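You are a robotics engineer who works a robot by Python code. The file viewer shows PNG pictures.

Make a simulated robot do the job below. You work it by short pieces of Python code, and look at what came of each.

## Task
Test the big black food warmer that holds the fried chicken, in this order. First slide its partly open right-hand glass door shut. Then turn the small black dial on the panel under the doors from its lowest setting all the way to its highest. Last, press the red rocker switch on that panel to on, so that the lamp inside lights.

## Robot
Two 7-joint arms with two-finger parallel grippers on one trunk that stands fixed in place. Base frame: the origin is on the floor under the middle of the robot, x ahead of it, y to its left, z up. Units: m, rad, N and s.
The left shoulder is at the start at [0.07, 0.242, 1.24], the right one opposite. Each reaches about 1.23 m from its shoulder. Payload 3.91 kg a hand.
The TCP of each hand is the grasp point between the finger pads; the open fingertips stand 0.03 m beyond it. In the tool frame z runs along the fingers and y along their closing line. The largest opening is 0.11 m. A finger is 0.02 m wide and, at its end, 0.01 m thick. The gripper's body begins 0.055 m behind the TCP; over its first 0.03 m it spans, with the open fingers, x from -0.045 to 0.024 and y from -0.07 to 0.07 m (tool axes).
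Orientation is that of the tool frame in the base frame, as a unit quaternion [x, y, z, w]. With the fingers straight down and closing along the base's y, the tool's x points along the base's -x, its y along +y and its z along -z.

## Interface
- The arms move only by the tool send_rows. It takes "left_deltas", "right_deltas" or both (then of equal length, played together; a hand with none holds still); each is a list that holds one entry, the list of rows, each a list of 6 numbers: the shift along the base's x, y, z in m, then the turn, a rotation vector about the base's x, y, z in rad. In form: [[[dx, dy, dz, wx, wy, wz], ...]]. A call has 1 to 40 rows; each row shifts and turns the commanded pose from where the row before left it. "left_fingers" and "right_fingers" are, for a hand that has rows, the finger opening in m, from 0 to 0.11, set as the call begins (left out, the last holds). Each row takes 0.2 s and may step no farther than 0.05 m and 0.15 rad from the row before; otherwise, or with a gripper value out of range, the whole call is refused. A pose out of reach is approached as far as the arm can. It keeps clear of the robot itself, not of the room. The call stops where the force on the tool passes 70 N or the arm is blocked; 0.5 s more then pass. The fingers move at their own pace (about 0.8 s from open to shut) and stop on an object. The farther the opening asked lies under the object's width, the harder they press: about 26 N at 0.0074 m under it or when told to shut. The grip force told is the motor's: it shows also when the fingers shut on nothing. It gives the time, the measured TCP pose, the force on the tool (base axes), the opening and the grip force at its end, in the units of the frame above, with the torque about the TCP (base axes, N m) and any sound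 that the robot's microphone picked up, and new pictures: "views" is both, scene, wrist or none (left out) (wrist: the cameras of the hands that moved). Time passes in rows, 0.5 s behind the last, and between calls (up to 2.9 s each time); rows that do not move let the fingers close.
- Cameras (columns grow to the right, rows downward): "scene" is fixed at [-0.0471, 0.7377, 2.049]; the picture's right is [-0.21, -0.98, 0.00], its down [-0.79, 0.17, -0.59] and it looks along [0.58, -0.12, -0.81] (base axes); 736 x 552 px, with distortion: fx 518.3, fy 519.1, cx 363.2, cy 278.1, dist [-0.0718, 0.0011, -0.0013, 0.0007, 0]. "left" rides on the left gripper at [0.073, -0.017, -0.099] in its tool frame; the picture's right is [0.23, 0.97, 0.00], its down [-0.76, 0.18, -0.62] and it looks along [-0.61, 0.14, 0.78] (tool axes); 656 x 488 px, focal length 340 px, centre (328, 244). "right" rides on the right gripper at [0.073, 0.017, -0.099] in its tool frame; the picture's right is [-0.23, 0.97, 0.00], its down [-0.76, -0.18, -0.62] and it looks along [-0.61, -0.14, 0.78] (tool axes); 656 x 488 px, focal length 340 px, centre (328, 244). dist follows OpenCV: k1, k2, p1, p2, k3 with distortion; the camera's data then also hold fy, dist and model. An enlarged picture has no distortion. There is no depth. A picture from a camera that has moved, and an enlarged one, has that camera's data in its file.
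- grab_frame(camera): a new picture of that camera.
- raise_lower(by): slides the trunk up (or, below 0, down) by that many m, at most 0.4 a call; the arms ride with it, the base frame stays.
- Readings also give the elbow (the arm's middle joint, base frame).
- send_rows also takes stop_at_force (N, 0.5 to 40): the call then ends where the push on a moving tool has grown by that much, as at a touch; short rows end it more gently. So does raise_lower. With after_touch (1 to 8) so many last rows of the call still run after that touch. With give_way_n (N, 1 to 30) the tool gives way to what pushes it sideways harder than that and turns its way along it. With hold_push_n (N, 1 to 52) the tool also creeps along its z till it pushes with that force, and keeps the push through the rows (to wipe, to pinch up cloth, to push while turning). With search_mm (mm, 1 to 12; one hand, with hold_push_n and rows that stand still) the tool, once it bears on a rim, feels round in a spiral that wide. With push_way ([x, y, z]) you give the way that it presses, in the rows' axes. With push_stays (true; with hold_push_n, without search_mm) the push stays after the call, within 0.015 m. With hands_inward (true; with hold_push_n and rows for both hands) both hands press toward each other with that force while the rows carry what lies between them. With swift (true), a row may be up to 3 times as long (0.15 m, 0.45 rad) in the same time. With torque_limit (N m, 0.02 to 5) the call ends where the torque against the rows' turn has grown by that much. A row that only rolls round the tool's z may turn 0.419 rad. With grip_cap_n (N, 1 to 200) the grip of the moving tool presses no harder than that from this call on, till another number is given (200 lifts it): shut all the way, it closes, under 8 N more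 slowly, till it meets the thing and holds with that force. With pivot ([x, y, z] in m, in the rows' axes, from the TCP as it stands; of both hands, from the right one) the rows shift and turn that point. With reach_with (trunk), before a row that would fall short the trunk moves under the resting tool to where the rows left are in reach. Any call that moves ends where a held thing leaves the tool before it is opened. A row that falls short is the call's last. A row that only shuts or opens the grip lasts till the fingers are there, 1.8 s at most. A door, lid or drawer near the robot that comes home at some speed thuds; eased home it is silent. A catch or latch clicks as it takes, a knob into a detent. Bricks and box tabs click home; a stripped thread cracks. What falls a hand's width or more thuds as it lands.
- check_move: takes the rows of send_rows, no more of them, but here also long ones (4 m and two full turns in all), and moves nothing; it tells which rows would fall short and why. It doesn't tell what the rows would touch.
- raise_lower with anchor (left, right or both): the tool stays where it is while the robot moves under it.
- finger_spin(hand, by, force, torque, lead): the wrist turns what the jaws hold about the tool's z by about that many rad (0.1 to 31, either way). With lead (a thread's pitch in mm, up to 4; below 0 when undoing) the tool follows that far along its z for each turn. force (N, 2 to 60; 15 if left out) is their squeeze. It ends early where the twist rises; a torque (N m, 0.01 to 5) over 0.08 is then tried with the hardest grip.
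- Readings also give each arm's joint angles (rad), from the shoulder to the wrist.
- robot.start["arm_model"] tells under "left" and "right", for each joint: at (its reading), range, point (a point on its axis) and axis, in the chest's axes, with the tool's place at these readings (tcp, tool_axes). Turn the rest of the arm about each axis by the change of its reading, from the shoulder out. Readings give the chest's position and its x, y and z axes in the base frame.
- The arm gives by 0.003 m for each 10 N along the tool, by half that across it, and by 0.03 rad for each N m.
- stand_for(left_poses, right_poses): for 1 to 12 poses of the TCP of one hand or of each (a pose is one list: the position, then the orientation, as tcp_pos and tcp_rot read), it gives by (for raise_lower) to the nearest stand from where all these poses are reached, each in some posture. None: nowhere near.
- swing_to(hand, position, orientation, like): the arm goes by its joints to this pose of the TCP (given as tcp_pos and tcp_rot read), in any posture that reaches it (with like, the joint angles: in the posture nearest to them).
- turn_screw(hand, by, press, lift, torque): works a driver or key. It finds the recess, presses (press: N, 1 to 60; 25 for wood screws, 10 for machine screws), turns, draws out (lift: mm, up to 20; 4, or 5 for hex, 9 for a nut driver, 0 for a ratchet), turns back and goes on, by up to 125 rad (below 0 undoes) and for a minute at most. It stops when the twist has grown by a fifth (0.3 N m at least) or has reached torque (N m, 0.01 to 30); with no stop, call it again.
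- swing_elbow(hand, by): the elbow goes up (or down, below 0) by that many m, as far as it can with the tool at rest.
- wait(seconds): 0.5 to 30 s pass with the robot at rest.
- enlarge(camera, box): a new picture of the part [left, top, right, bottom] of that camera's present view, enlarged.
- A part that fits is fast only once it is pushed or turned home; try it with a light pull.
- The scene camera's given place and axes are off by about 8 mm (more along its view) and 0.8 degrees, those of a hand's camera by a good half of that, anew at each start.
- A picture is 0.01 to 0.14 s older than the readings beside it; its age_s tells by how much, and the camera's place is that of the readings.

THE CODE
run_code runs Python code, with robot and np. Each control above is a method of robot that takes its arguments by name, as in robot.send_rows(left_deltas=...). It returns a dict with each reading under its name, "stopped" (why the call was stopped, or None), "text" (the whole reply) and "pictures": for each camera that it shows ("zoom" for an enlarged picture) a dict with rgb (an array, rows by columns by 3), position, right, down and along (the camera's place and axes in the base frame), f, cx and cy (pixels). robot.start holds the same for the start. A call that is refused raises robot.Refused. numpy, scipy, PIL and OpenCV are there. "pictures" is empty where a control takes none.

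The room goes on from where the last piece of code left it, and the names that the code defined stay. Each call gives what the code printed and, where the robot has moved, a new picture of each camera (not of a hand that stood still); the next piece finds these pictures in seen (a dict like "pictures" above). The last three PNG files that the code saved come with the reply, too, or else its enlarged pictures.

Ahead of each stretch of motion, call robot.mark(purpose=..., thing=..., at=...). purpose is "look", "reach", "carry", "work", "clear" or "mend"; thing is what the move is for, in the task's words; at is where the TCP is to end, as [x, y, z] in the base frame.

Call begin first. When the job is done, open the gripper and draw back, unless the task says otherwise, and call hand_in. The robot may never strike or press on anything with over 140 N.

Request:
begin()

```text
The code runs in /workdir/runs/start0.
t: 0.0
left_tcp_pos: [0.5462, 0.5701, 1.3972]
left_tcp_rot: [0.0, 1.0, 0.0, 0.0]
left_ft_force: [-0.1, -0.4, -0.2]
left_moment: [0.03, 0.01, -0.01]
left_finger_gap: 0.1102
left_grasp_force: 0.0
left_joint angles: [0.14, 2.03, 0.218, 1.901, 2.122, -1.735, 0.396]
left_elbow: [0.0702, 0.7215, 1.4882]
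right_tcp_pos: [0.642, 0.0332, 1.4054]
right_tcp_rot: [0.0, 1.0, -0.001, 0.0]
right_ft_force: [-0.2, 0.4, 0.0]
right_moment: [-0.01, -0.01, 0.02]
right_finger_gap: 0.1101
right_grasp_force: 0.0
right_joint angles: [1.995, 0.44, -1.384, 1.765, -1.114, 1.833, -1.717]
right_elbow: [0.5276, -0.4387, 1.4525]
trunk travel left (down, up): [-0.685, 0.255]
chest position: [0.0084, 0.0048, 1.2394]
chest axes: [[1.0, 0.0, -0.0074], [0.0, 1.0, -0.0035], [0.0074, 0.0035, 1.0]]
at 0 s; pictures: scene, right, left
```

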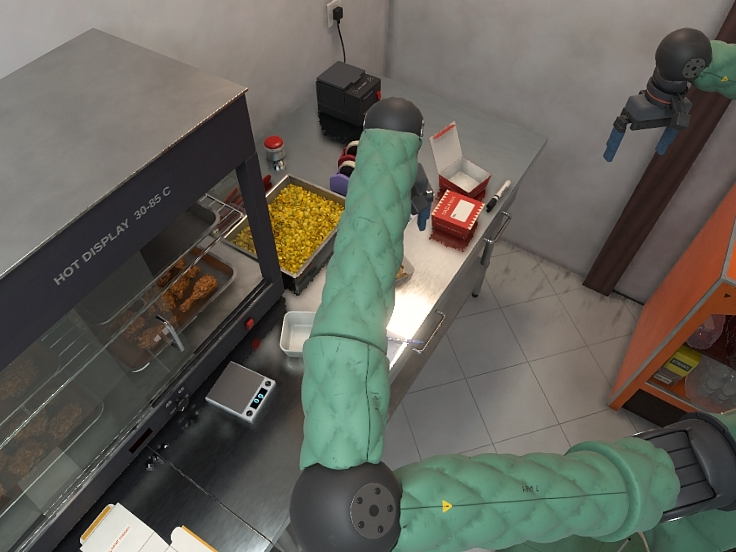

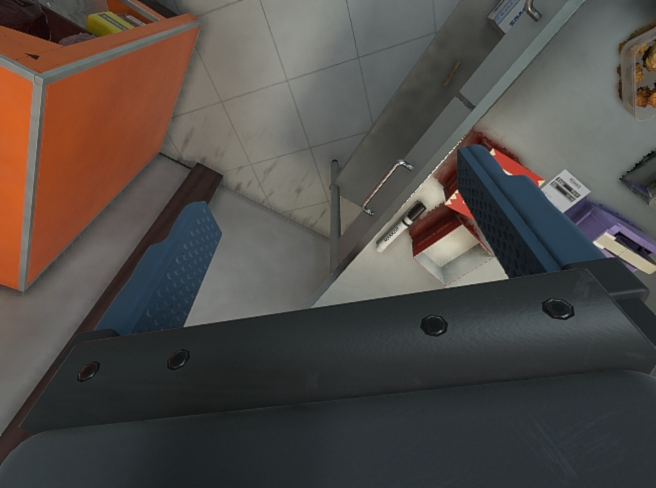

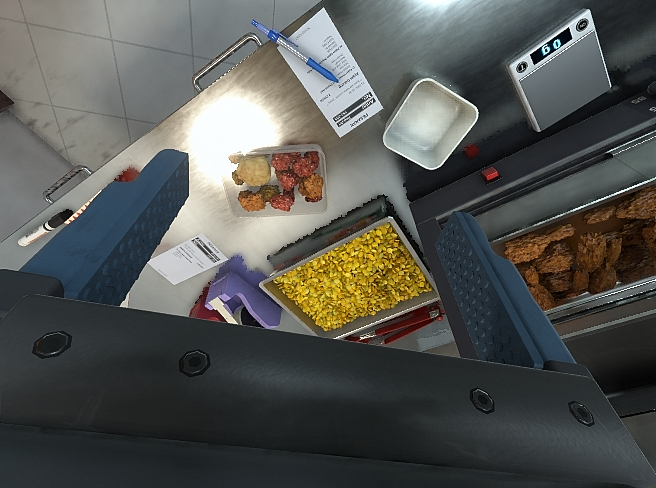

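```python
from PIL import Image
import json
print(robot.start.keys())
for k,v in robot.start['pictures'].items():
    print(k,{a:b for a,b in v.items() if a!='rgb'})
print(robot.start['arm_model'])
P0=robot.start['pictures']
z1=robot.enlarge(camera='scene',box=[100,270,300,470])['pictures']['zoom']
z2=robot.enlarge(camera='scene',box=[120,150,320,350])['pictures']['zoom']
z3=robot.enlarge(camera='left',box=[456,60,656,260])['pictures']['zoom']
for i,z in enumerate([z1,z2,z3]):
    print({a:b for a,b in z.items() if a!='rgb'}, z['rgb'].shape)
    Image.fromarray(z['rgb']).save(f'z{i}.png')
```

```text
dict_keys(['stopped', 'text', 't', 'left_tcp_pos', 'left_tcp_rot', 'left_ft_force', 'left_moment', 'left_finger_gap', 'left_grasp_force', 'left_joint angles', 'left_elbow', 'right_tcp_pos', 'right_tcp_rot', 'right_ft_force', 'right_moment', 'right_finger_gap', 'right_grasp_force', 'right_joint angles', 'right_elbow', 'trunk travel left (down, up)', 'chest position', 'chest axes', 'pictures', 'arm_model'])
scene {'position': array([-0.0471,  0.7377,  2.049 ]), 'right': array([-0.2057, -0.9786,  0.    ]), 'down': array([-0.7906,  0.1662, -0.5894]), 'along': array([ 0.5768, -0.1213, -0.8078]), 'f': 518.3, 'cx': 363.2, 'cy': 278.1, 'fy': 519.1, 'dist': array([-0.0718,  0.0011, -0.0013,  0.0007,  0.    ]), 'model': 'radial', 'age_s': 0.081}
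right {'position': array([0.5686, 0.0507, 1.5052]), 'right': array([ 0.2285,  0.9735, -0.0022]), 'down': array([ 0.761 , -0.1772,  0.6241]), 'along': array([ 0.6072, -0.1443, -0.7814]), 'f': 339.7, 'cx': 328.0, 'cy': 244.0, 'age_s': 0.026}
left {'position': array([0.4726, 0.5522, 1.496 ]), 'right': array([-2.280e-01,  9.737e-01,  8.000e-04]), 'down': array([0.7631, 0.1782, 0.6213]), 'along': array([ 0.6048,  0.1424, -0.7835]), 'f': 339.7, 'cx': 328.0, 'cy': 244.0, 'age_s': 0.048}
{'left': {'at': [0.13998, 2.03017, 0.21729, 1.90031, 2.12267, -1.73416, 0.39619], 'range': [[-1.15192, 2.96706], [-0.40143, 2.56563], [-2.56563, 2.56563], [0.03491, 2.51327], [-2.86234, 2.86234], [-2.00713, 2.00713], [-3.00197, 3.00197]], 'point': [[0.0609, 0.1516, 0.0017], [0.0609, 0.2382, 0.002], [0.0503, 0.3834, 0.0737], [0.0605, 0.7185, 0.2533], [0.2145, 0.6879, 0.3004], [0.5228, 0.5585, 0.3592], [0.5236, 0.5589, 0.3042]], 'axis': [[0.0, -1.0, -0.0035], [0.9892, -0.0005, 0.1467], [0.0651, -0.8948, -0.4416], [0.3417, 0.4358, -0.8327], [-0.9082, 0.3811, -0.1732], [-0.3851, -0.9228, -0.0113], [-0.0143, -0.0063, 0.9999]], 'slides': [False, False, False, False, False, False, False], 'tcp': [0.5255, 0.5597, 0.1693], 'tool_axes': [[-0.9999, -0.0007, -0.0143], [-0.0008, 1.0, 0.0063], [0.0143, 0.0063, -0.9999]]}, 'right': {'at': [1.99526, 0.43895, -1.38457, 1.76488, -1.11352, 1.83312, -1.71705], 'range': [[-1.15192, 2.96706], [-0.40143, 2.56563], [-2.56563, 2.56563], [0.03491, 2.51327], [-2.86234, 2.86234], [-2.00713, 2.00713], [-3.00197, 3.00197]], 'point': [[0.0609, -0.1602, 0.0006], [0.0609, -0.2468, 0.0003], [0.1943, -0.316, 0.0616], [0.5167, -0.4444, 0.2172], [0.5708, -0.3012, 0.2761], [0.6175, 0.0226, 0.3666], [0.6182, 0.023, 0.3116]], 'axis': [[0.0, -1.0, -0.0035], [0.4185, 0.0032, -0.9082], [0.8221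, -0.4263, 0.3773], [-0.4827, -0.1706, 0.859], [0.1376, 0.9539, 0.2668], [-0.9892, 0.1463, -0.0128], [0.0138, 0.0058, -0.9999]], 'slides': [False, False, False, False, False, False, False], 'tcp': [0.6201, 0.0237, 0.1767], 'tool_axes': [[-0.9999, 0.0006, -0.0138], [0.0005, 1.0, 0.0058], [0.0138, 0.0058, -0.9999]]}}
{'position': array([-0.0471,  0.7377,  2.049 ]), 'right': array([-0.2057, -0.9786,  0.    ]), 'down': array([-0.7906,  0.1662, -0.5894]), 'along': array([ 0.5768, -0.1213, -0.8078]), 'f': 1383.0, 'cx': 815.2, 'cy': 21.4, 'age_s': 0.081} (550, 736, 3)
{'position': array([-0.0471,  0.7377,  2.049 ]), 'right': array([-0.2057, -0.9786,  0.    ]), 'down': array([-0.7906,  0.1662, -0.5894]), 'along': array([ 0.5768, -0.1213, -0.8078]), 'f': 1399.7, 'cx': 761.7, 'cy': 352.2, 'age_s': 0.081} (550, 736, 3)
{'position': array([0.4726, 0.5522, 1.496 ]), 'right': array([-2.280e-01,  9.737e-01,  8.000e-04]), 'down': array([0.7631, 0.1782, 0.6213]), 'along': array([ 0.6048,  0.1424, -0.7835]), 'f': 828.8, 'cx': -144.3, 'cy': 449.0, 'age_s': 0.048} (488, 656, 3)
at 0 s; pictures: z0.png, z1.png, z2.png
```

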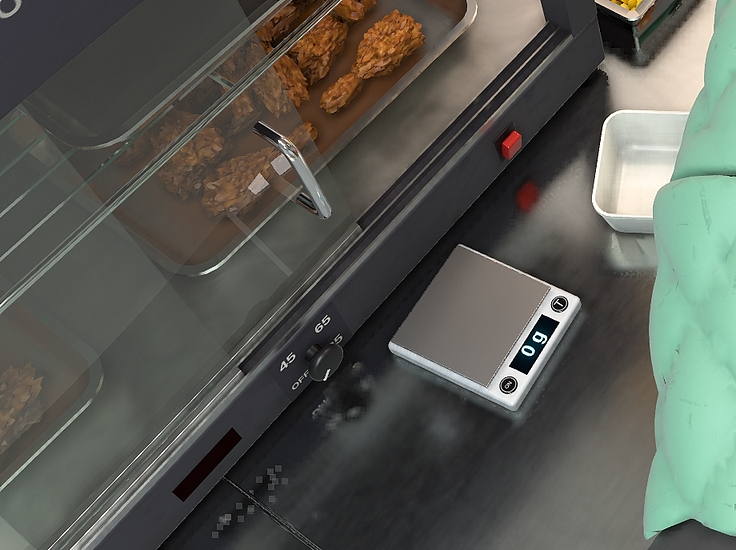

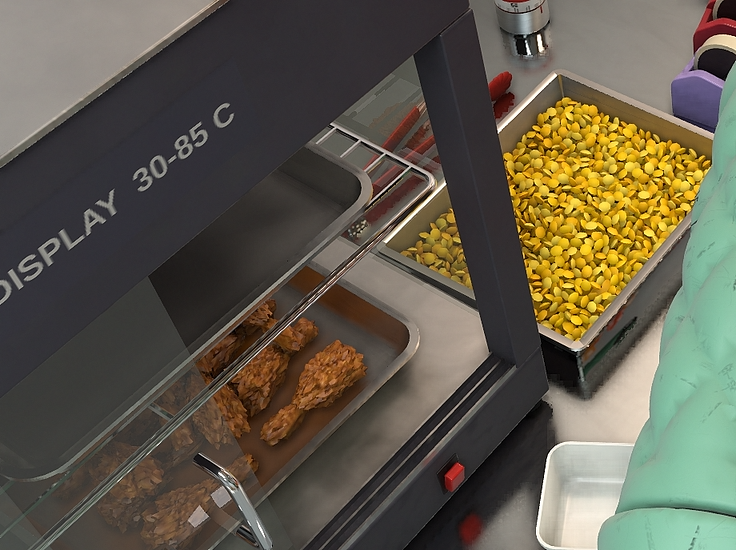

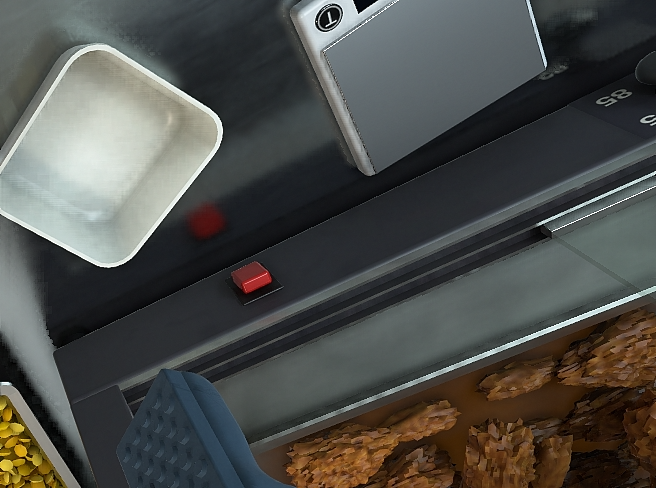

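```python
def Z(cam,box,name=None):
    z=robot.enlarge(camera=cam,box=box)['pictures']['zoom']
    if name: Image.fromarray(z['rgb']).save(name)
    print({a:b for a,b in z.items() if a in('f','cx','cy')})
    return z
za=Z('scene',[215,295,295,355],'a.png')
zb=Z('left',[450,145,530,205],'b.png')
zc=Z('scene',[140,375,220,435],'c.png')
```

```text
{'f': 4701.4, 'cx': 1355.8, 'cy': -152.9}
{'f': 2762.7, 'cx': -989.6, 'cy': 805.2}
{'f': 4547.0, 'cx': 2003.7, 'cy': -857.2}
at 0 s; pictures: a.png, b.png, c.png
```

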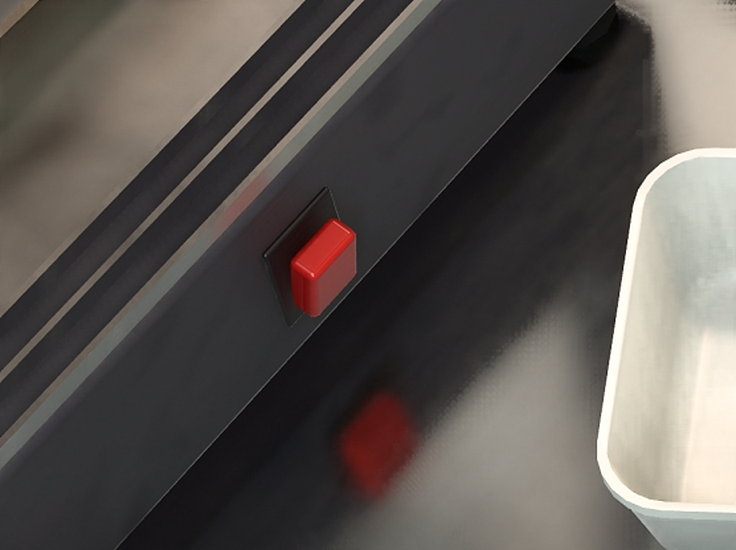

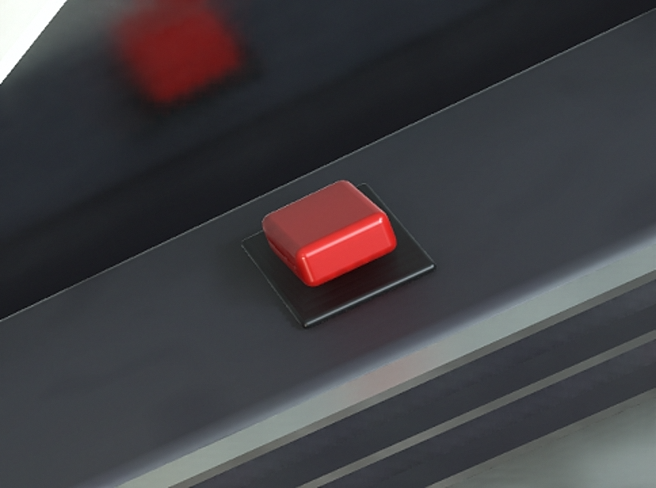

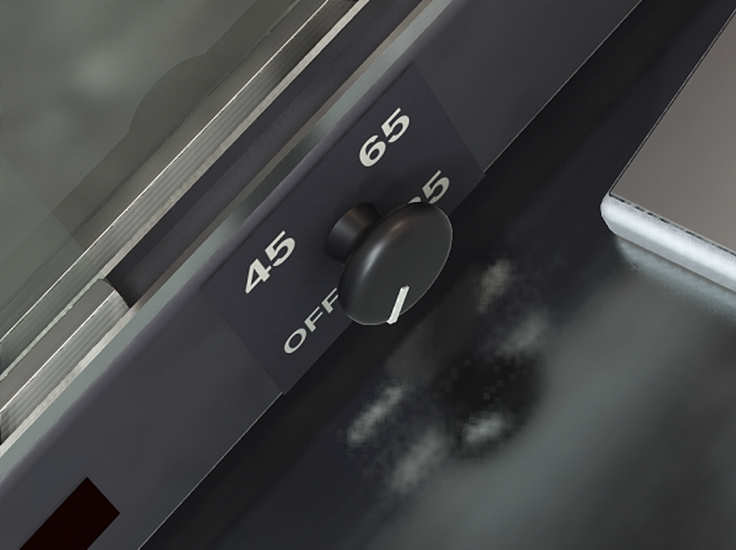

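```python
zd=Z('scene',[125,300,225,375],'a.png')
ze=Z('left',[556,75,656,165],'b.png')
zf=Z('scene',[0,250,300,552],'c.png')
```

```text
{'f': 3670.8, 'cx': 1720.8, 'cy': -153.1}
{'f': 1841.8, 'cx': -1122.5, 'cy': 916.4}
{'f': 886.2, 'cx': 689.0, 'cy': 49.2}
at 0 s; pictures: a.png, b.png, c.png
```

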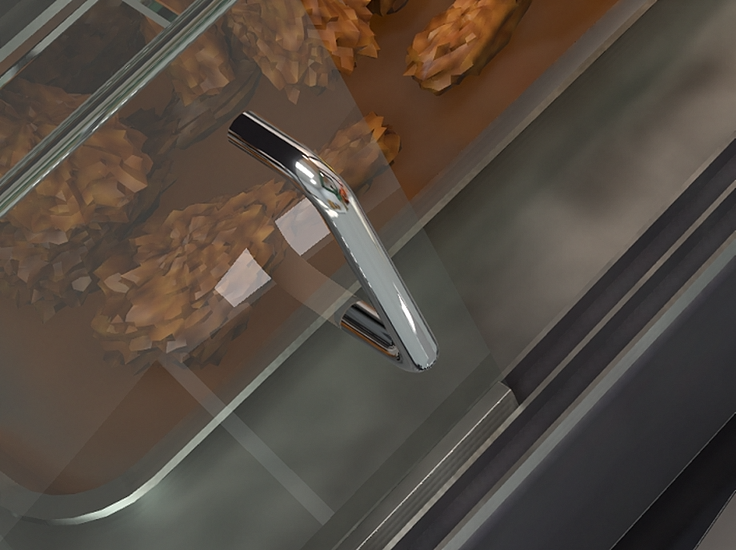

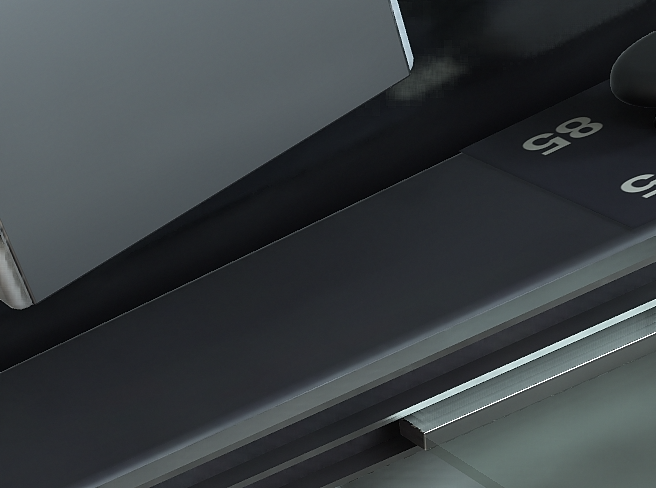

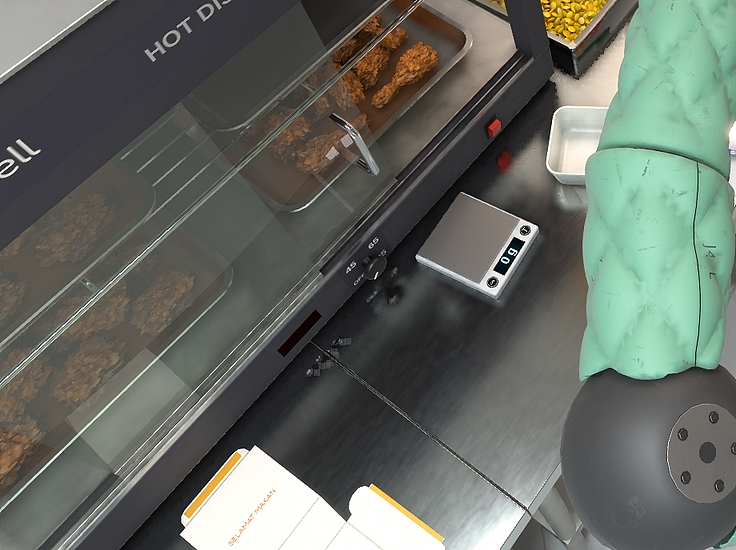

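```python
import cv2
np.set_printoptions(precision=4,suppress=True)
def ray(p,u,v):
    if 'dist' in p and p.get('dist') is not None:
        K=np.array([[p['f'],0,p['cx']],[0,p.get('fy',p['f']),p['cy']],[0,0,1]])
        x,y=cv2.undistortPoints(np.array([[[u,v]]],float),K,np.array(p['dist']))[0,0]
    else:
        x=(u-p['cx'])/p['f'];y=(v-p['cy'])/p['f']
    d=np.array(p['along'])+x*np.array(p['right'])+y*np.array(p['down'])
    return np.array(p['position']),d/np.linalg.norm(d)
def tri(*rs):
    A=np.zeros((3,3));b=np.zeros(3)
    for o,d in rs:
        M=np.eye(3)-np.outer(d,d);A+=M;b+=M@o
    X=np.linalg.solve(A,b)
    return X,[round(float(np.linalg.norm(np.cross(X-o,d))),4) for o,d in rs]
def proj(p,X):
    d=np.array(X)-p['position'];z=d@p['along']
    return np.array([p['cx']+p['f']*(d@p['right'])/z,p['cy']+p['f']*(d@p['down'])/z])
def onplane(r,p0,n):
    o,d=r;return o+d*((np.array(p0)-o)@n)/(d@n)
pairs={'bezTR':((za,329,188),(zb,305,326)),'bezTL':((za,264,256),(zb,435,266)),'bezBL':((za,289,326),(zb,366,183)),
'rail':((zd,511,390),(ze,425,433)),'labBR':((zc,485,173),(ze,462,153)),'wBR':((z2,549,388),(z3,54,350)),
'scaleA':((z1,460,245),(z3,370,175)),'swTL':((za,313,279),(zb,300,252)),'swTR':((za,353,234),(zb,384,214))}
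T={}
for k,(a,b) in pairs.items():
    T[k],e=tri(ray(*a),ray(*b));print(k,T[k],e)
# direction from horizontal edges
zz=np.array([0,0,1.])
for nm,p,a,b in [('top',P0['scene'],(0,277),(247,89)),('bot',z1,(160,549),(603,62)),('botL',z3,(54,350),(636,74))]:
    A=onplane(ray(p,*a),[0,0,1],zz);B=onplane(ray(p,*b),[0,0,1],zz);d=B-A;print(nm,np.degrees(np.arctan2(d[1],d[0])))
```

```text
bezTR [0.6742 0.8737 0.9797] [0.0105, 0.0105]
bezTL [0.6557 0.8922 0.9802] [0.0103, 0.0103]
bezBL [0.6559 0.8927 0.9423] [0.01, 0.01]
rail [0.5707 1.0028 1.0198] [0.0104, 0.0104]
labBR [0.5146 1.0317 0.9351] [0.0101, 0.0101]
wBR [0.7715 0.7849 0.9187] [0.0097, 0.0097]
scaleA [0.585  0.9379 0.9297] [0.0102, 0.0102]
swTL [0.6719 0.8858 0.9424] [0.0121, 0.0121]
swTR [0.6432 0.8656 0.9987] [0.0081, 0.0081]
top -45.83521592645841
bot -45.301574657493546
botL 134.21844135667573
at 0 s; pictures: none, as the robot has not moved
```

```python
zg=Z('scene',[590,90,710,180],'a.png')
zh=Z('scene',[385,170,475,238],'b.png')
zi=Z('left',[100,100,560,400],'c.png')
for h,z in(('right',zg),('left',zh)):
    p=np.array(robot.start[h+'_tcp_pos'])
    for sg in(1,-1):
        print(h,sg,proj(z,p+[0,sg*0.055,-0.03]),proj(z,p+[0,sg*0.065,-0.03]))
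p=np.array(robot.start['left_tcp_pos'])
for sg in(1,-1):
    for dx in (-0.01,0,0.01): print(sg,dx,proj(zi,p+[dx,sg*0.055,-0.03]))
```

```text
{'f': 2894.6, 'cx': -1286.2, 'cy': 1099.2}
{'f': 4168.6, 'cx': -171.9, 'cy': 872.4}
{'f': 484.4, 'cx': 325.1, 'cy': 235.4}
right 1 [114.7394 373.758 ] [ 88.6133 377.6149]
right -1 [398.0805 331.9296] [423.4765 328.1805]
left 1 [-226.3917  477.3295] [-271.5201  484.4521]
left -1 [262.1653 400.2198] [305.8778 393.3206]
1 -0.01 [507.4567 175.5636]
1 0 [493.2899 201.6106]
1 0.01 [480.1817 225.7109]
-1 -0.01 [141.8544  97.7656]
-1 0 [141.8818 130.0812]
-1 0.01 [141.9069 159.723 ]
at 0 s; pictures: a.png, b.png, c.png
```

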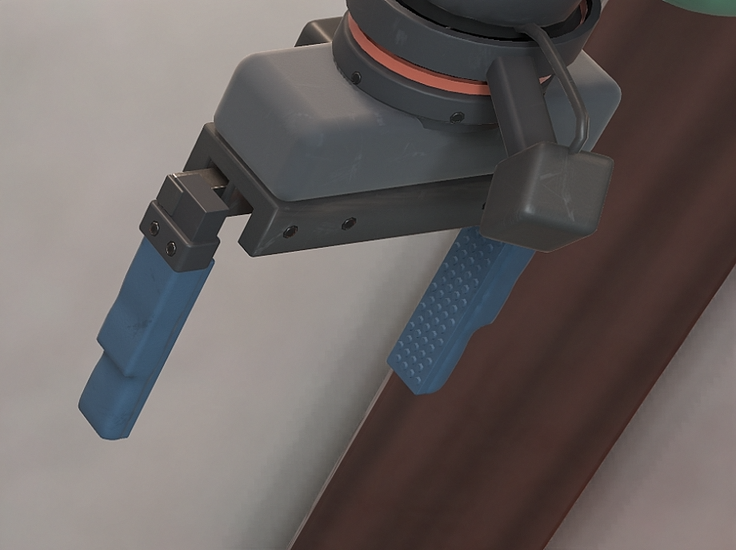

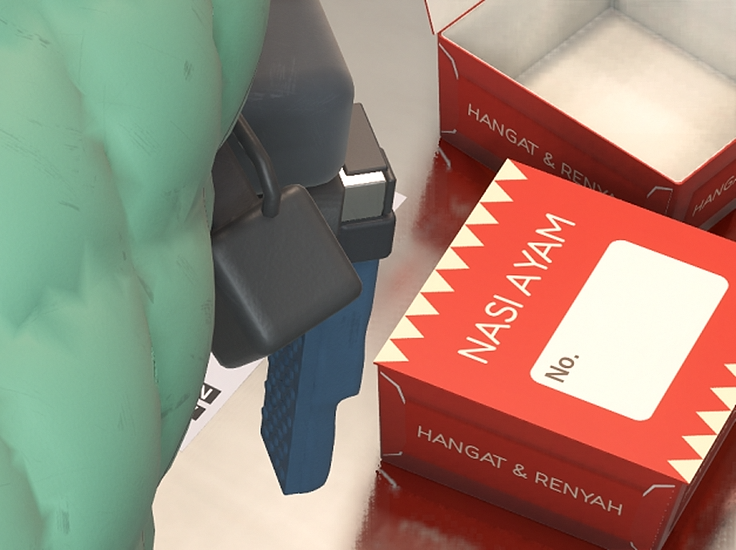

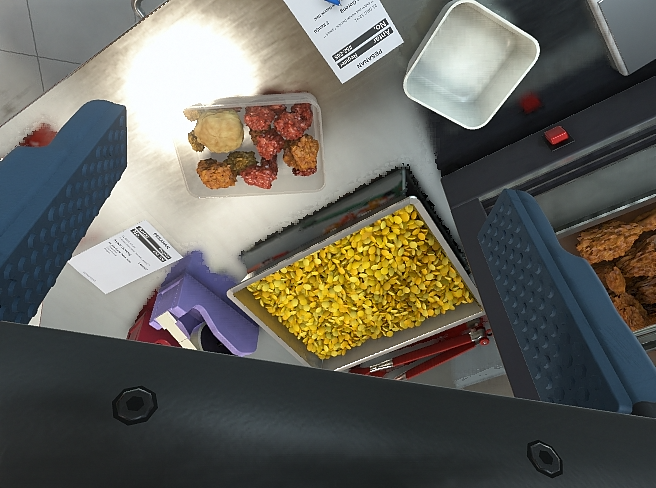

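```python
from scipy.spatial.transform import Rotation as R
from scipy.optimize import least_squares
def corr(p,e):
    M=np.array([p['right'],p['down'],p['along']]).T
    M2=M@R.from_rotvec(e[3:]).as_matrix()
    q={k:v for k,v in p.items()};q['position']=np.array(p['position'])+M@e[:3]
    q['right'],q['down'],q['along']=M2.T
    return q
pl=np.array(robot.start['left_tcp_pos']);pr=np.array(robot.start['right_tcp_pos'])
known=[('scene',zg,402,378,pr+[0,-.055,-.03]),('scene',zg,90,422,pr+[0,.065,-.03]),('scene',zh,272,463,pl+[0,-.055,-.03]),
('left',zi,490.5,213,pl+[0,.055,-.03]),('left',zi,126,138,pl+[0,-.055,-.03])]
obs=[]
for k,(a,b) in pairs.items():
    if k.startswith('sw'):continue
    obs+= [(k,'scene')+a,(k,'left')+b]
onpanel=['bezTR','bezTL','bezBL','labBR','wBR']
hl=[('scene',P0['scene'],(0,277),(247,89)),('scene',z1,(160,549),(603,62)),('left',z3,(54,350),(636,74))]
vl=[('scene',z2,(471,10),(541,350))]
def BA():
    names=sorted({o[0] for o in obs})
    X0=[tri(*[ray(*o[2:]) for o in obs if o[0]==n])[0] for n in names]
    def res(x):
        E={'scene':x[:6],'left':x[6:12]};th,d0=x[12:14];X=dict(zip(names,x[14:].reshape(-1,3)))
        u=np.array([np.cos(th),np.sin(th),0]);n=np.array([-u[1],u[0],0])
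        r=list(x[:3]/[.005,.005,.008])+list(x[3:6]/.009)+list(x[6:9]/.003)+list(x[9:12]/.005)
        for c,p,a,b,Y in known:
            q=corr(p,E[c]);o,d=ray(q,a,b);r+=list(np.cross(Y-o,d)/.001)
        for k,c,p,a,b in obs:
            q=corr(p,E[c]);o,d=ray(q,a,b);r+=list(np.cross(X[k]-o,d)/(.0004+.001*np.linalg.norm(X[k]-o)))
        for k in onpanel: r.append((X[k]@n-d0+(0.002 if k.startswith('bez') else 0))/.001)
        for L,w in((hl,u),(vl,zz)):
            for c,p,a,b in L:
                q=corr(p,E[c]);m=np.cross(ray(q,*a)[1],ray(q,*b)[1]);r.append(m@w/np.linalg.norm(m)/.004)
        return np.array(r)
    s=least_squares(res,np.r_[np.zeros(12),-0.79,1.09,np.ravel(X0)])
    x=s.x;print('cost',s.cost,'scene',x[:6],'left',x[6:12],'th',np.degrees(x[12]),'d',x[13])
    u=np.array([np.cos(x[12]),np.sin(x[12]),0]);n=np.array([-u[1],u[0],0])
    X=dict(zip(names,x[14:].reshape(-1,3)))
    for k in names: print(k,X[k],np.array([X[k]@u,X[k]@n-x[13],X[k][2]]))
    return {'scene':x[:6],'left':x[6:12]},u,n,x[13],X
E,U,N,D0,X=BA()
def W(X): return np.array([X@U,X@N-D0,X[2]])
def B(s,d,z): return U*s+N*(d+D0)+zz*z
def atd(c,p,a,b,d): return W(onplane(ray(corr(p,E[c]),a,b),B(0,d,0),N))
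def atz(c,p,a,b,z): return W(onplane(ray(corr(p,E[c]),a,b),B(0,0,z),zz))
def ats(c,p,a,b,s): return W(onplane(ray(corr(p,E[c]),a,b),B(s,0,0),U))
dg=W(X['rail'])[1]
print('handle top root',atd('scene',zd,237,128,dg),'bottom root',atd('scene',zd,350,315,dg))
sh=atd('scene',zd,237,128,dg)[0]
print('bar',ats('scene',zd,330,195,sh),ats('scene',zd,420,350,sh))
print('dial root',atd('scene',zc,347,230,0),'lab',[atd('scene',zc,*a,0) for a in[(413,63),(485,173),(283,394),(205,290)]])
sd=atd('scene',zc,347,230,0)[0]
print('dial face',ats('scene',zc,402,268,sd))
print('post',atd('scene',z2,516,366,0),atd('scene',z2,541,350,0),atd('scene',z2,438,38,0),'top',atd('scene',P0['scene'],247,89,0))
zs=X['scaleA'][2]
print('scale',[atz('scene',z1,*a,zs) for a in[(460,245),(582,298),(516,405),(388,343)]])
print('shoulder',W(np.array([.07,.242,1.24])),'tcp',W(pl),W(pr))
```

```text
cost 5.909697401797866 scene [-0.0029 -0.0034  0.0013  0.0116  0.0008  0.    ] left [ 0.0023 -0.0033  0.0035  0.0004  0.0014 -0.0068] th -45.144672777977696 d 1.0881080297605616
bezBL [0.6526 0.8841 0.9649] [-0.1665 -0.002   0.9649]
bezTL [0.6527 0.884  1.0007] [-0.1663 -0.0019  1.0007]
bezTR [0.6706 0.866  1.0008] [-0.1409 -0.0019  1.0008]
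labBR [0.5171 1.0226 0.9503] [-0.3602 -0.0003  0.9503]
rail [0.5718 0.9947 1.0331] [-0.3018  0.0188  1.0331]
scaleA [0.5846 0.9287 0.9504] [-0.246  -0.0187  0.9504]
wBR [0.7606 0.7782 0.9494] [-0.0152  0.      0.9494]
handle top root [-0.3326  0.0188  1.2251] bottom root [-0.3325  0.0188  1.125 ]
bar [-0.3326 -0.0139  1.2206] [-0.3326 -0.014   1.1372]
dial root [-0.3951  0.      0.9814] lab [array([-0.3597,  0.    ,  1.0142]), array([-0.3594,  0.    ,  0.9485]), array([-0.4302,  0.    ,  0.9485]), array([-0.4293,  0.    ,  1.0125])]
dial face [-0.3951 -0.0198  0.9836]
post [-0.0494  0.      1.0259] [-0.0159  0.      1.0127] [-0.0497  0.      1.4081] top [-0.0075  0.      1.5406]
scale [array([-0.2462, -0.0193,  0.9504]), array([-0.2268, -0.1419,  0.9504]), array([-0.3312, -0.157 ,  0.9504]), array([-0.349 , -0.0309,  0.9504])]
shoulder [-0.1222 -0.8678  1.24  ] tcp [-0.0189 -0.2988  1.3972] [ 0.4293 -0.6096  1.4054]
at 0 s; pictures: none, as the robot has not moved
```

```python
print('sw',atd('scene',za,334,275,-.011),'refl',atd('scene',za,378,445,-.011))
print('swL',atd('left',zb,323,215,-.011),'refl',atd('left',zb,180,48,-.011))
print('65',atd('scene',zc,385,138,0),atd('scene',zc,525,345,0),'OFF',atd('scene',zc,312,322,0),atd('scene',zc,375,412,0))
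print('boxes',[atz('scene',zf,*a,z) for z in(.95,1.0,1.05) for a in[(255,447),(182,520),(372,487),(445,533)]])
# rectified panel
def rect(c,p,s0,s1,z0,z1,d,sc=6000):
    q=corr(p,E[c]);ss,zs_=np.meshgrid(np.arange(s0,s1,1/sc),np.arange(z1,z0,-1/sc))
    Y=ss[...,None]*U+N*(d+D0)+zs_[...,None]*zz-q['position'];w=Y@q['along']
    return cv2.remap(p['rgb'],(q['cx']+q['f']*(Y@q['right'])/w).astype('f4'),(q['cy']+q['f']*(Y@q['down'])/w).astype('f4'),cv2.INTER_LINEAR)
Image.fromarray(np.hstack([rect('scene',zc,-.44,-.35,.936,1.026,0),rect('scene',zc,-.44,-.35,.936,1.026,-.02)])).save('a.png')
q=corr(zg,E['scene'])
for nm,uv,x in[('rail bottom near +y',(247,256),-.02),('rail top',(275,205),-.02),('housing -y far',(622,95),-.022),('housing +y',(275,195),-.022)]:
    print(nm,onplane(ray(q,*uv),pr+[x,0,0],np.array([1.,0,0]))-pr)
im=zg['rgb'].copy()
for x in(-.024,.045):
  for y in(-.07,-.05,.05,.07):
    for z in(.055,.085,.12):
        a=proj(q,pr+[x,y,z]);cv2.circle(im,tuple(int(t) for t in a),3,(255,0,0) if x<0 else (0,255,0),-1)
Image.fromarray(im).save('b.png')
zj=Z('scene',[580,15,736,175],'c.png')
```

```text
sw [-0.1544 -0.011   0.9826] refl [-0.1582 -0.011   0.8974]
swL [-0.1538 -0.011   0.9817] refl [-0.1528 -0.011   0.8978]
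65 [-0.3752  0.      0.9989] [-0.375   0.      0.8659] OFF [-0.4145  0.      0.9627] [-0.4156  0.      0.905 ]
boxes [array([-0.6248, -0.0416,  0.95  ]), array([-0.7203, -0.0339,  0.95  ]), array([-0.5808, -0.1858,  0.95  ]), array([-0.5699, -0.2866,  0.95  ]), array([-0.6216, -0.0668,  1.    ]), array([-0.7127, -0.0595,  1.    ]), array([-0.5796, -0.2045,  1.    ]), array([-0.5692, -0.3007,  1.    ]), array([-0.6184, -0.0921,  1.05  ]), array([-0.7052, -0.0851,  1.05  ]), array([-0.5784, -0.2232,  1.05  ]), array([-0.5685, -0.3148,  1.05  ])]
rail bottom near +y [-0.02    0.0553  0.0538]
rail top [-0.02    0.0546  0.0733]
housing -y far [-0.022  -0.0524  0.1   ]
housing +y [-0.022   0.0585  0.0791]
{'f': 1636.9, 'cx': -537.1, 'cy': 879.9}
at 0 s; pictures: a.png, b.png, c.png
```

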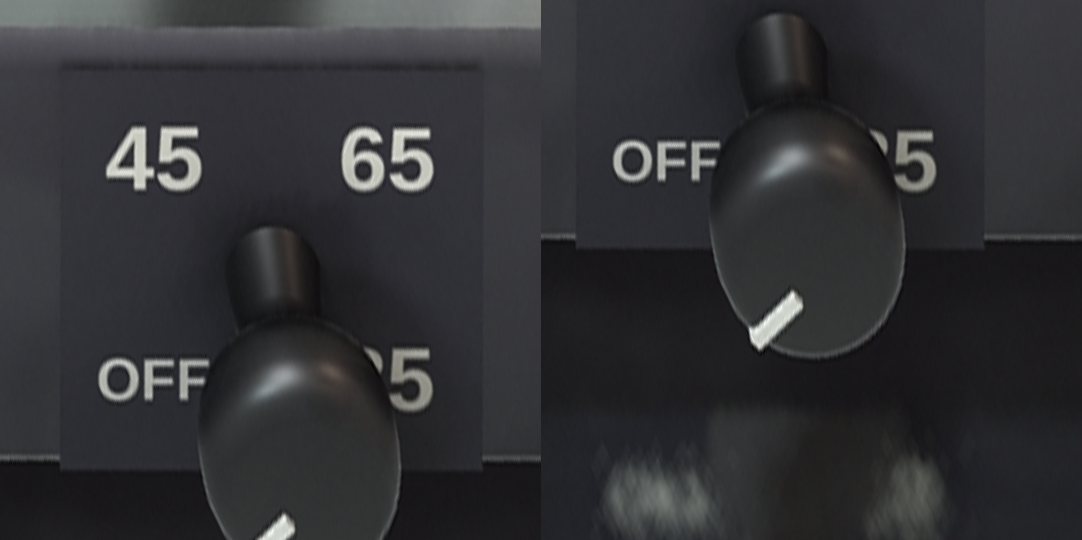

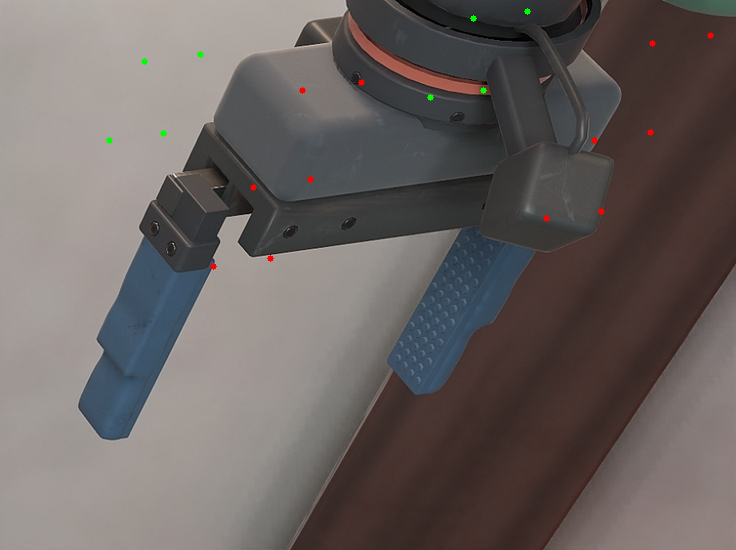

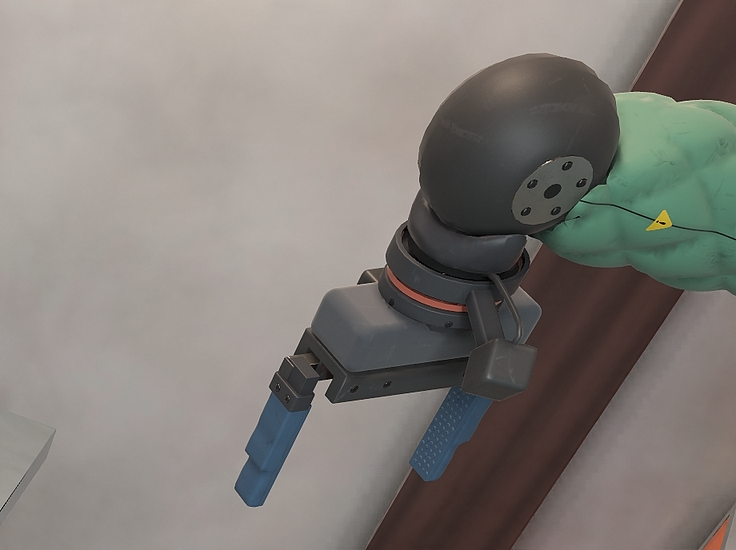

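```python
def Rt(al,ph=0):
    a=np.radians(al);z=N*np.cos(a)-zz*np.sin(a);x=zz*np.cos(a)+N*np.sin(a)
    return R.from_rotvec(N*np.radians(ph))*R.from_matrix(np.array([x,np.cross(z,x),z]).T)
last=robot.start
def pose(r=None):
    r=r or last
    return np.array(r['left_tcp_pos']),R.from_quat(r['left_tcp_rot'])
def torows(ps):
    return [[float(t) for t in np.r_[b[0]-a[0],(b[1]*a[1].inv()).as_rotvec()]] for a,b in zip(ps[:-1],ps[1:])]
def ease(n,k=3):
    v=np.array([min(1,(i+.6)/k,(n-i-.4)/k) for i in range(n)]);return np.r_[0,np.cumsum(v)/v.sum()]
def seg(a,b,n,via=None,k=3):
    w=(b[1]*a[1].inv()).as_rotvec();out=[]
    for t in ease(n,k):
        p=a[0]+(b[0]-a[0])*t if via is None else (1-t)**2*a[0]+2*t*(1-t)*via+t*t*b[0]
        out.append((p,R.from_rotvec(w*t)*a[1]))
    return out
pre=(B(-.3326,-.10,1.225),Rt(28))
ps=seg(pose(),pre,22)
rows=torows(ps);print(np.abs(np.linalg.norm(np.array(rows)[:,3:],axis=1)).max())
print(robot.check_move(left_deltas=[rows])['text'])
more=[pre,(B(-.3326,-.026,1.185),Rt(28)),(B(-.08,-.026,1.185),Rt(28)),(B(-.2,-.12,1.1),Rt(32,-25)),(B(-.40,-.035,.99),Rt(35,-55)),(B(-.39,-.035,.99),Rt(35,38)),(B(-.154,-.035,1.0),Rt(30,0))]
print(robot.check_move(left_deltas=[rows+torows(more)])['text'])
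am=robot.start['arm_model']['left']
def fk(q,r=None):
    r=r or last
    Rm=np.eye(3);t=np.zeros(3);pts=[]
    for i in range(7):
        p=np.array(am['point'][i]);a=np.array(am['axis'][i]);a/=np.linalg.norm(a)
        pts.append(Rm@p+t);Ri=R.from_rotvec(a*(q[i]-am['at'][i])).as_matrix()
        t=t+Rm@(p-Ri@p);Rm=Rm@Ri
    C=np.array(r['chest axes']).T;c=np.array(r['chest position'])
    return C@(Rm@np.array(am['tcp'])+t)+c,R.from_matrix(C@Rm@np.array(am['tool_axes']).T),[C@p+c for p in pts]
def track(q,ps):
    q=np.array(q,float);out=[]
    for P,Q in ps:
        for it in range(30):
            p,r,pts=fk(q);e=np.r_[P-p,(Q*r.inv()).as_rotvec()]
            if np.linalg.norm(e)<1e-4:break
            J=np.array([np.r_[fk(q+1e-5*d)[0]-p,(fk(q+1e-5*d)[1]*r.inv()).as_rotvec()]/1e-5 for d in np.eye(7)]).T
            dq=J.T@np.linalg.solve(J@J.T+1e-4*np.eye(6),e);q+=dq*min(1,.15/np.abs(dq).max())
        print(np.round(q,2),'elbow',np.round(W(pts[3]),2))
    return q
track(last['left_joint angles'],ps[::3]+more)
```

```text
0.1289212487954563
every row is in reach
every row is in reach
[ 0.11  2.04  0.22  1.88  2.12 -1.72  0.38] elbow [-0.46 -0.52  1.49]
[ 0.12  2.01  0.19  1.89  2.   -1.79  0.18] elbow [-0.46 -0.52  1.48]
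[ 0.2   1.95  0.1   1.92  1.74 -1.86 -0.2 ] elbow [-0.48 -0.52  1.45]
[ 0.4   1.9  -0.12  1.98  1.46 -1.85 -0.6 ] elbow [-0.51 -0.53  1.41]
[ 0.6   1.97 -0.44  2.03  1.25 -1.63 -0.96] elbow [-0.54 -0.57  1.42]
[ 0.7   2.07 -0.7   2.06  1.07 -1.3  -1.26] elbow [-0.56 -0.62  1.44]
[ 0.76  2.15 -0.91  2.04  0.89 -0.93 -1.52] elbow [-0.58 -0.66  1.45]
[ 0.78  2.19 -1.05  1.97  0.76 -0.62 -1.71] elbow [-0.58 -0.68  1.46]
[ 0.78  2.19 -1.06  1.97  0.75 -0.59 -1.73] elbow [-0.58 -0.68  1.46]
[ 0.73  2.05 -1.04  1.8   0.73 -0.57 -1.76] elbow [-0.57 -0.61  1.42]
[ 0.68  1.63 -0.65  1.87  0.61 -1.12 -1.85] elbow [-0.49 -0.47  1.27]
[ 0.81  2.   -1.17  2.06  0.43 -0.57 -1.09] elbow [-0.57 -0.6   1.38]
[ 1.55  1.99 -1.92  1.56  0.19  0.16 -0.75] elbow [-0.62 -0.64  1.23]
[-0.15  2.07 -0.83  1.75  0.3  -0.78 -1.43] elbow [-0.43 -0.48  1.47]
[ 0.    1.84 -0.54  1.85  0.34 -0.8  -1.24] elbow [-0.47 -0.47  1.36]
at 0 s; pictures: scene
```

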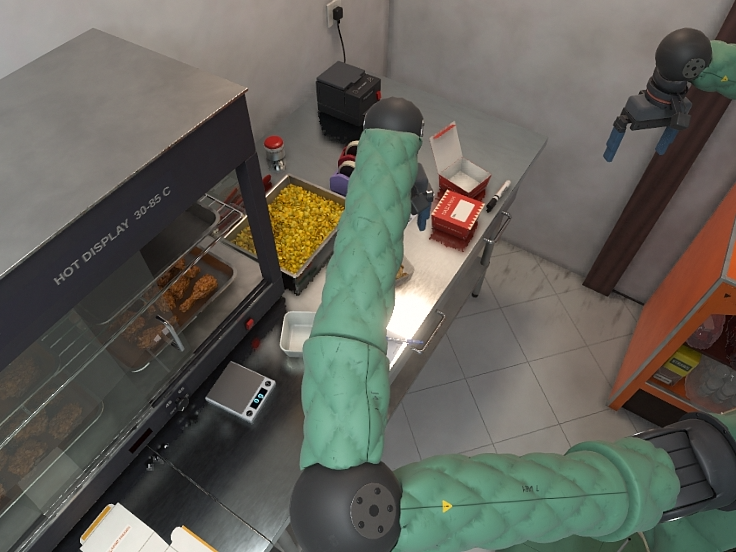

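```python
def show(r):
    global last
    last=r;p,q=pose(r);f=np.array(r['left_ft_force']);m=np.array(r['left_moment'])
    print('stopped',r['stopped'],'W',W(p),'F(s,d,z)',np.round([f@U,f@N,f[2]],1),'M',np.round([m@U,m@N,m[2]],2),'gap',r['left_finger_gap'],'grip',r['left_grasp_force'],'q',r['left_joint angles'],'elb',W(np.array(r['left_elbow'])))
    for l in r['text'].splitlines():
        if not l.startswith(('left_','right_','chest','trunk')):print('  ',l)
robot.mark(purpose='reach',thing='right-hand glass door handle',at=[float(t) for t in B(-.3326,-.026,1.185)])
show(robot.send_rows(left_deltas=[rows],left_fingers=0.036))
```

```text
stopped None W [-0.3317 -0.1008  1.2242] F(s,d,z) [ 0.1 -0.3  0.3] M [ 0.02 -0.01  0.01] gap 0.0357 grip 0.1 q [0.684, 2.244, -1.035, 1.986, 0.716, -0.548, -1.625] elb [-0.5649 -0.6826  1.4949]
   t: 5.6
   left joints allow a turn about the tool's z of: [2.793, -5.76]
at 6 s; pictures: scene, left
```

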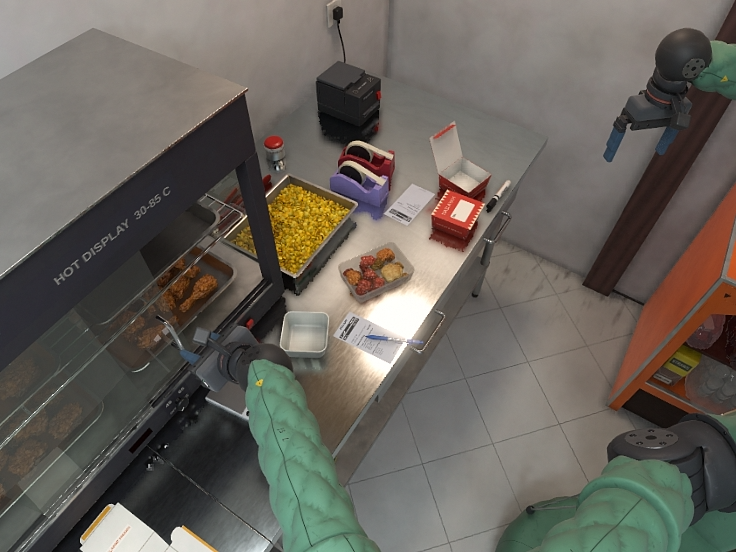

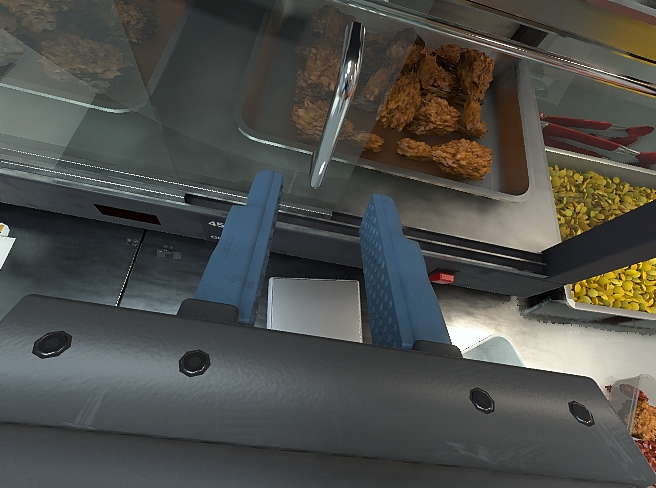

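```python
L1=seen['left']
y1=Z('left',[200,10,480,230],'a.png')
y2=Z('left',[410,225,570,315],'b.png')
y3=Z('left',[180,170,400,280],'c.png')
```

```text
{'f': 753.5, 'cx': 301.4, 'cy': 519.1}
{'f': 1392.7, 'cx': -336.2, 'cy': 137.4}
{'f': 1012.9, 'cx': 441.3, 'cy': 300.7}
at 6 s; pictures: a.png, b.png, c.png
```

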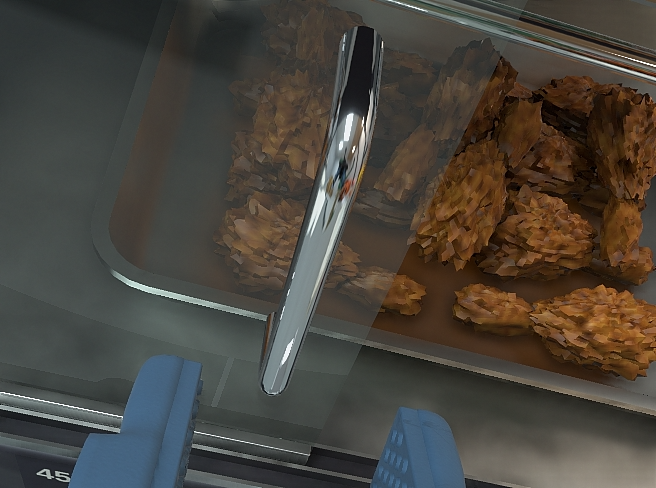

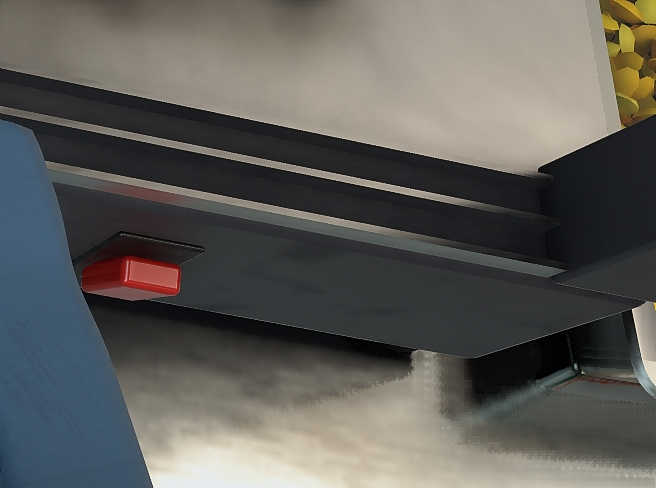

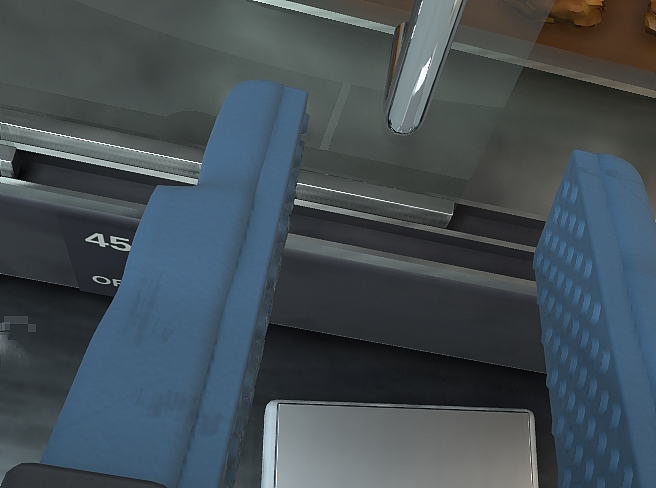

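```python
obs+=[('bezTL','left',y2,121,233),('bezTR','left',y2,204,248),('wBR','left',y2,474,358),('hroot','left',y1,362,36),('hroot','scene',zd,237,127),
('n45','left',y3,110,241),('n45','scene',zc,270,262),('post','left',y2,549,279),('post','scene',z2,516,366),('rail','left',y3,455,204)]
onpanel+=['n45','post']
hl+=[('left',y3,(0,273),(545,373)),('left',y2,(150,299),(474,358)),('left',L1,(0,161),(331,213))]
vl+=[('left',y1,(342,175),(276,375)),('scene',zd,(335,205),(418,345))]
E,U,N,D0,X=BA()
sh=W(X['hroot'])[0]
print('bar scene',ats('scene',zd,330,195,sh),ats('scene',zd,420,350,sh))
for d in(-.01,-.015,-.02):print('bar left',atd('left',y1,342,175,d),atd('left',y1,276,375,d), 'w',atd('left',y1,302,232,d),atd('left',y1,340,238,d))
print('glass edge',atd('left',y1,502,55,W(X['hroot'])[1]),atd('left',y1,365,343,W(X['hroot'])[1]))
print('tcp',W(pose()[0]))
print([atd('left',y2,*a,.019) for a in[(545,200)]],ats('left',y2,538,168,W(X['post'])[0]))
```

```text
cost 67.47715842217745 scene [-0.0016 -0.0022  0.0032  0.0135  0.0001  0.0006] left [ 0.0017 -0.0037  0.0034 -0.0008  0.003  -0.0043] th -44.71103875837562 d 1.087776933240748
bezBL [0.6518 0.8827 0.9689] [-0.1578 -0.0019  0.9689]
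bezTL [0.6518 0.8827 1.0039] [-0.1578 -0.0019  1.0039]
bezTR [0.6697 0.865  1.0035] [-0.1326 -0.0018  1.0035]
hroot [0.5514 1.015  1.2256] [-0.3222  0.0215  1.2256]
labBR [0.5165 1.0195 0.9561] [-0.3501  0.0001  0.9561]
n45 [0.4782 1.0575 1.0055] [-0.4041  0.0002  1.0055]
post [0.7374 0.8008 1.0217] [-0.0393  0.0001  1.0217]
rail [0.5731 0.9942 1.0365] [-0.2922  0.0219  1.0365]
scaleA [0.5843 0.9273 0.9543] [-0.2372 -0.0177  0.9543]
wBR [0.7598 0.7774 0.9527] [-0.007  -0.0007  0.9527]
bar scene [-0.3222 -0.0093  1.2177] [-0.3222 -0.0095  1.1345]
bar left [-0.3214 -0.01    1.2157] [-0.322  -0.01    1.1359] w [-0.3264 -0.01    1.1968] [-0.3172 -0.01    1.1978]
bar left [-0.3221 -0.015   1.2201] [-0.3227 -0.015   1.1433] w [-0.3269 -0.015   1.2019] [-0.3181 -0.015   1.2028]
bar left [-0.3228 -0.02    1.2245] [-0.3233 -0.02    1.1506] w [-0.3274 -0.02    1.207 ] [-0.3189 -0.02    1.2079]
glass edge [-0.291   0.0215  1.23  ] [-0.2908  0.0215  1.1204]
tcp [-0.3242 -0.098   1.2242]
[array([-0.0451,  0.019 ,  1.0298])] [-0.0393  0.0323  1.0231]
at 6 s; pictures: none, as the robot has not moved
```

```python
obs=[o for o in obs if o[0] not in('rail','scaleA')]
E,U,N,D0,X=BA()
sh=W(X['hroot'])[0];db=ats('scene',zd,375,272,sh)[1];print(sh,db,atd('left',y1,305,285,db))
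g=(B(sh,db-0.015,1.182),Rt(28))
robot.mark(purpose='reach',thing='right-hand glass door handle',at=[float(t) for t in g[0]])
show(robot.send_rows(left_deltas=[torows(seg(pose(),g,6,k=2))]))
if last['stopped'] is None and np.linalg.norm(last['left_ft_force'])<3:
    show(robot.send_rows(left_deltas=[[[0]*6]],left_fingers=0.0,grip_cap_n=15))
```

```text
cost 63.85689528239406 scene [-0.0013 -0.0022  0.0034  0.0133  0.     -0.    ] left [ 0.0017 -0.0039  0.0034 -0.0009  0.0029 -0.0045] th -44.69361702324139 d 1.0878641342662654
bezBL [0.6517 0.8828 0.9684] [-0.1576 -0.002   0.9684]
bezTL [0.6518 0.8828 1.0038] [-0.1575 -0.0019  1.0038]
bezTR [0.6698 0.8651 1.0034] [-0.1323 -0.0018  1.0034]
hroot [0.5503 1.0142 1.2267] [-0.3221  0.0201  1.2267]
labBR [0.5164 1.0195 0.9556] [-0.35    0.0001  0.9556]
n45 [0.4782 1.0576 1.0054] [-0.4039  0.0003  1.0054]
post [0.7374 0.8009 1.0218] [-0.0391  0.0001  1.0218]
wBR [0.7599 0.7775 0.9525] [-0.0067 -0.0007  0.9525]
-0.32212790420457177 -0.010327218310923758 [-0.3216 -0.0103  1.1797]
stopped None W [-0.3229 -0.0267  1.184 ] F(s,d,z) [-0.6  0.4  0.4] M [-0.02 -0.01  0.03] gap 0.0357 grip 0.1 q [0.66, 2.094, -1.021, 1.829, 0.668, -0.538, -1.651] elb [-0.5552 -0.6139  1.4454]
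   t: 7.3
   left joints allow a turn about the tool's z of: [3.316, -5.411]
stopped None W [-0.3209 -0.0271  1.1826] F(s,d,z) [ 1.  -0.7 -0.1] M [-0.13 -0.03 -0.02] gap 0.0098 grip 15.9 q [0.658, 2.093, -1.019, 1.831, 0.667, -0.548, -1.646] elb [-0.5585 -0.6146  1.4442]
   t: 9.4
   left joints allow a turn about the tool's z of: [3.316, -5.411]
at 9 s; pictures: scene, left
```

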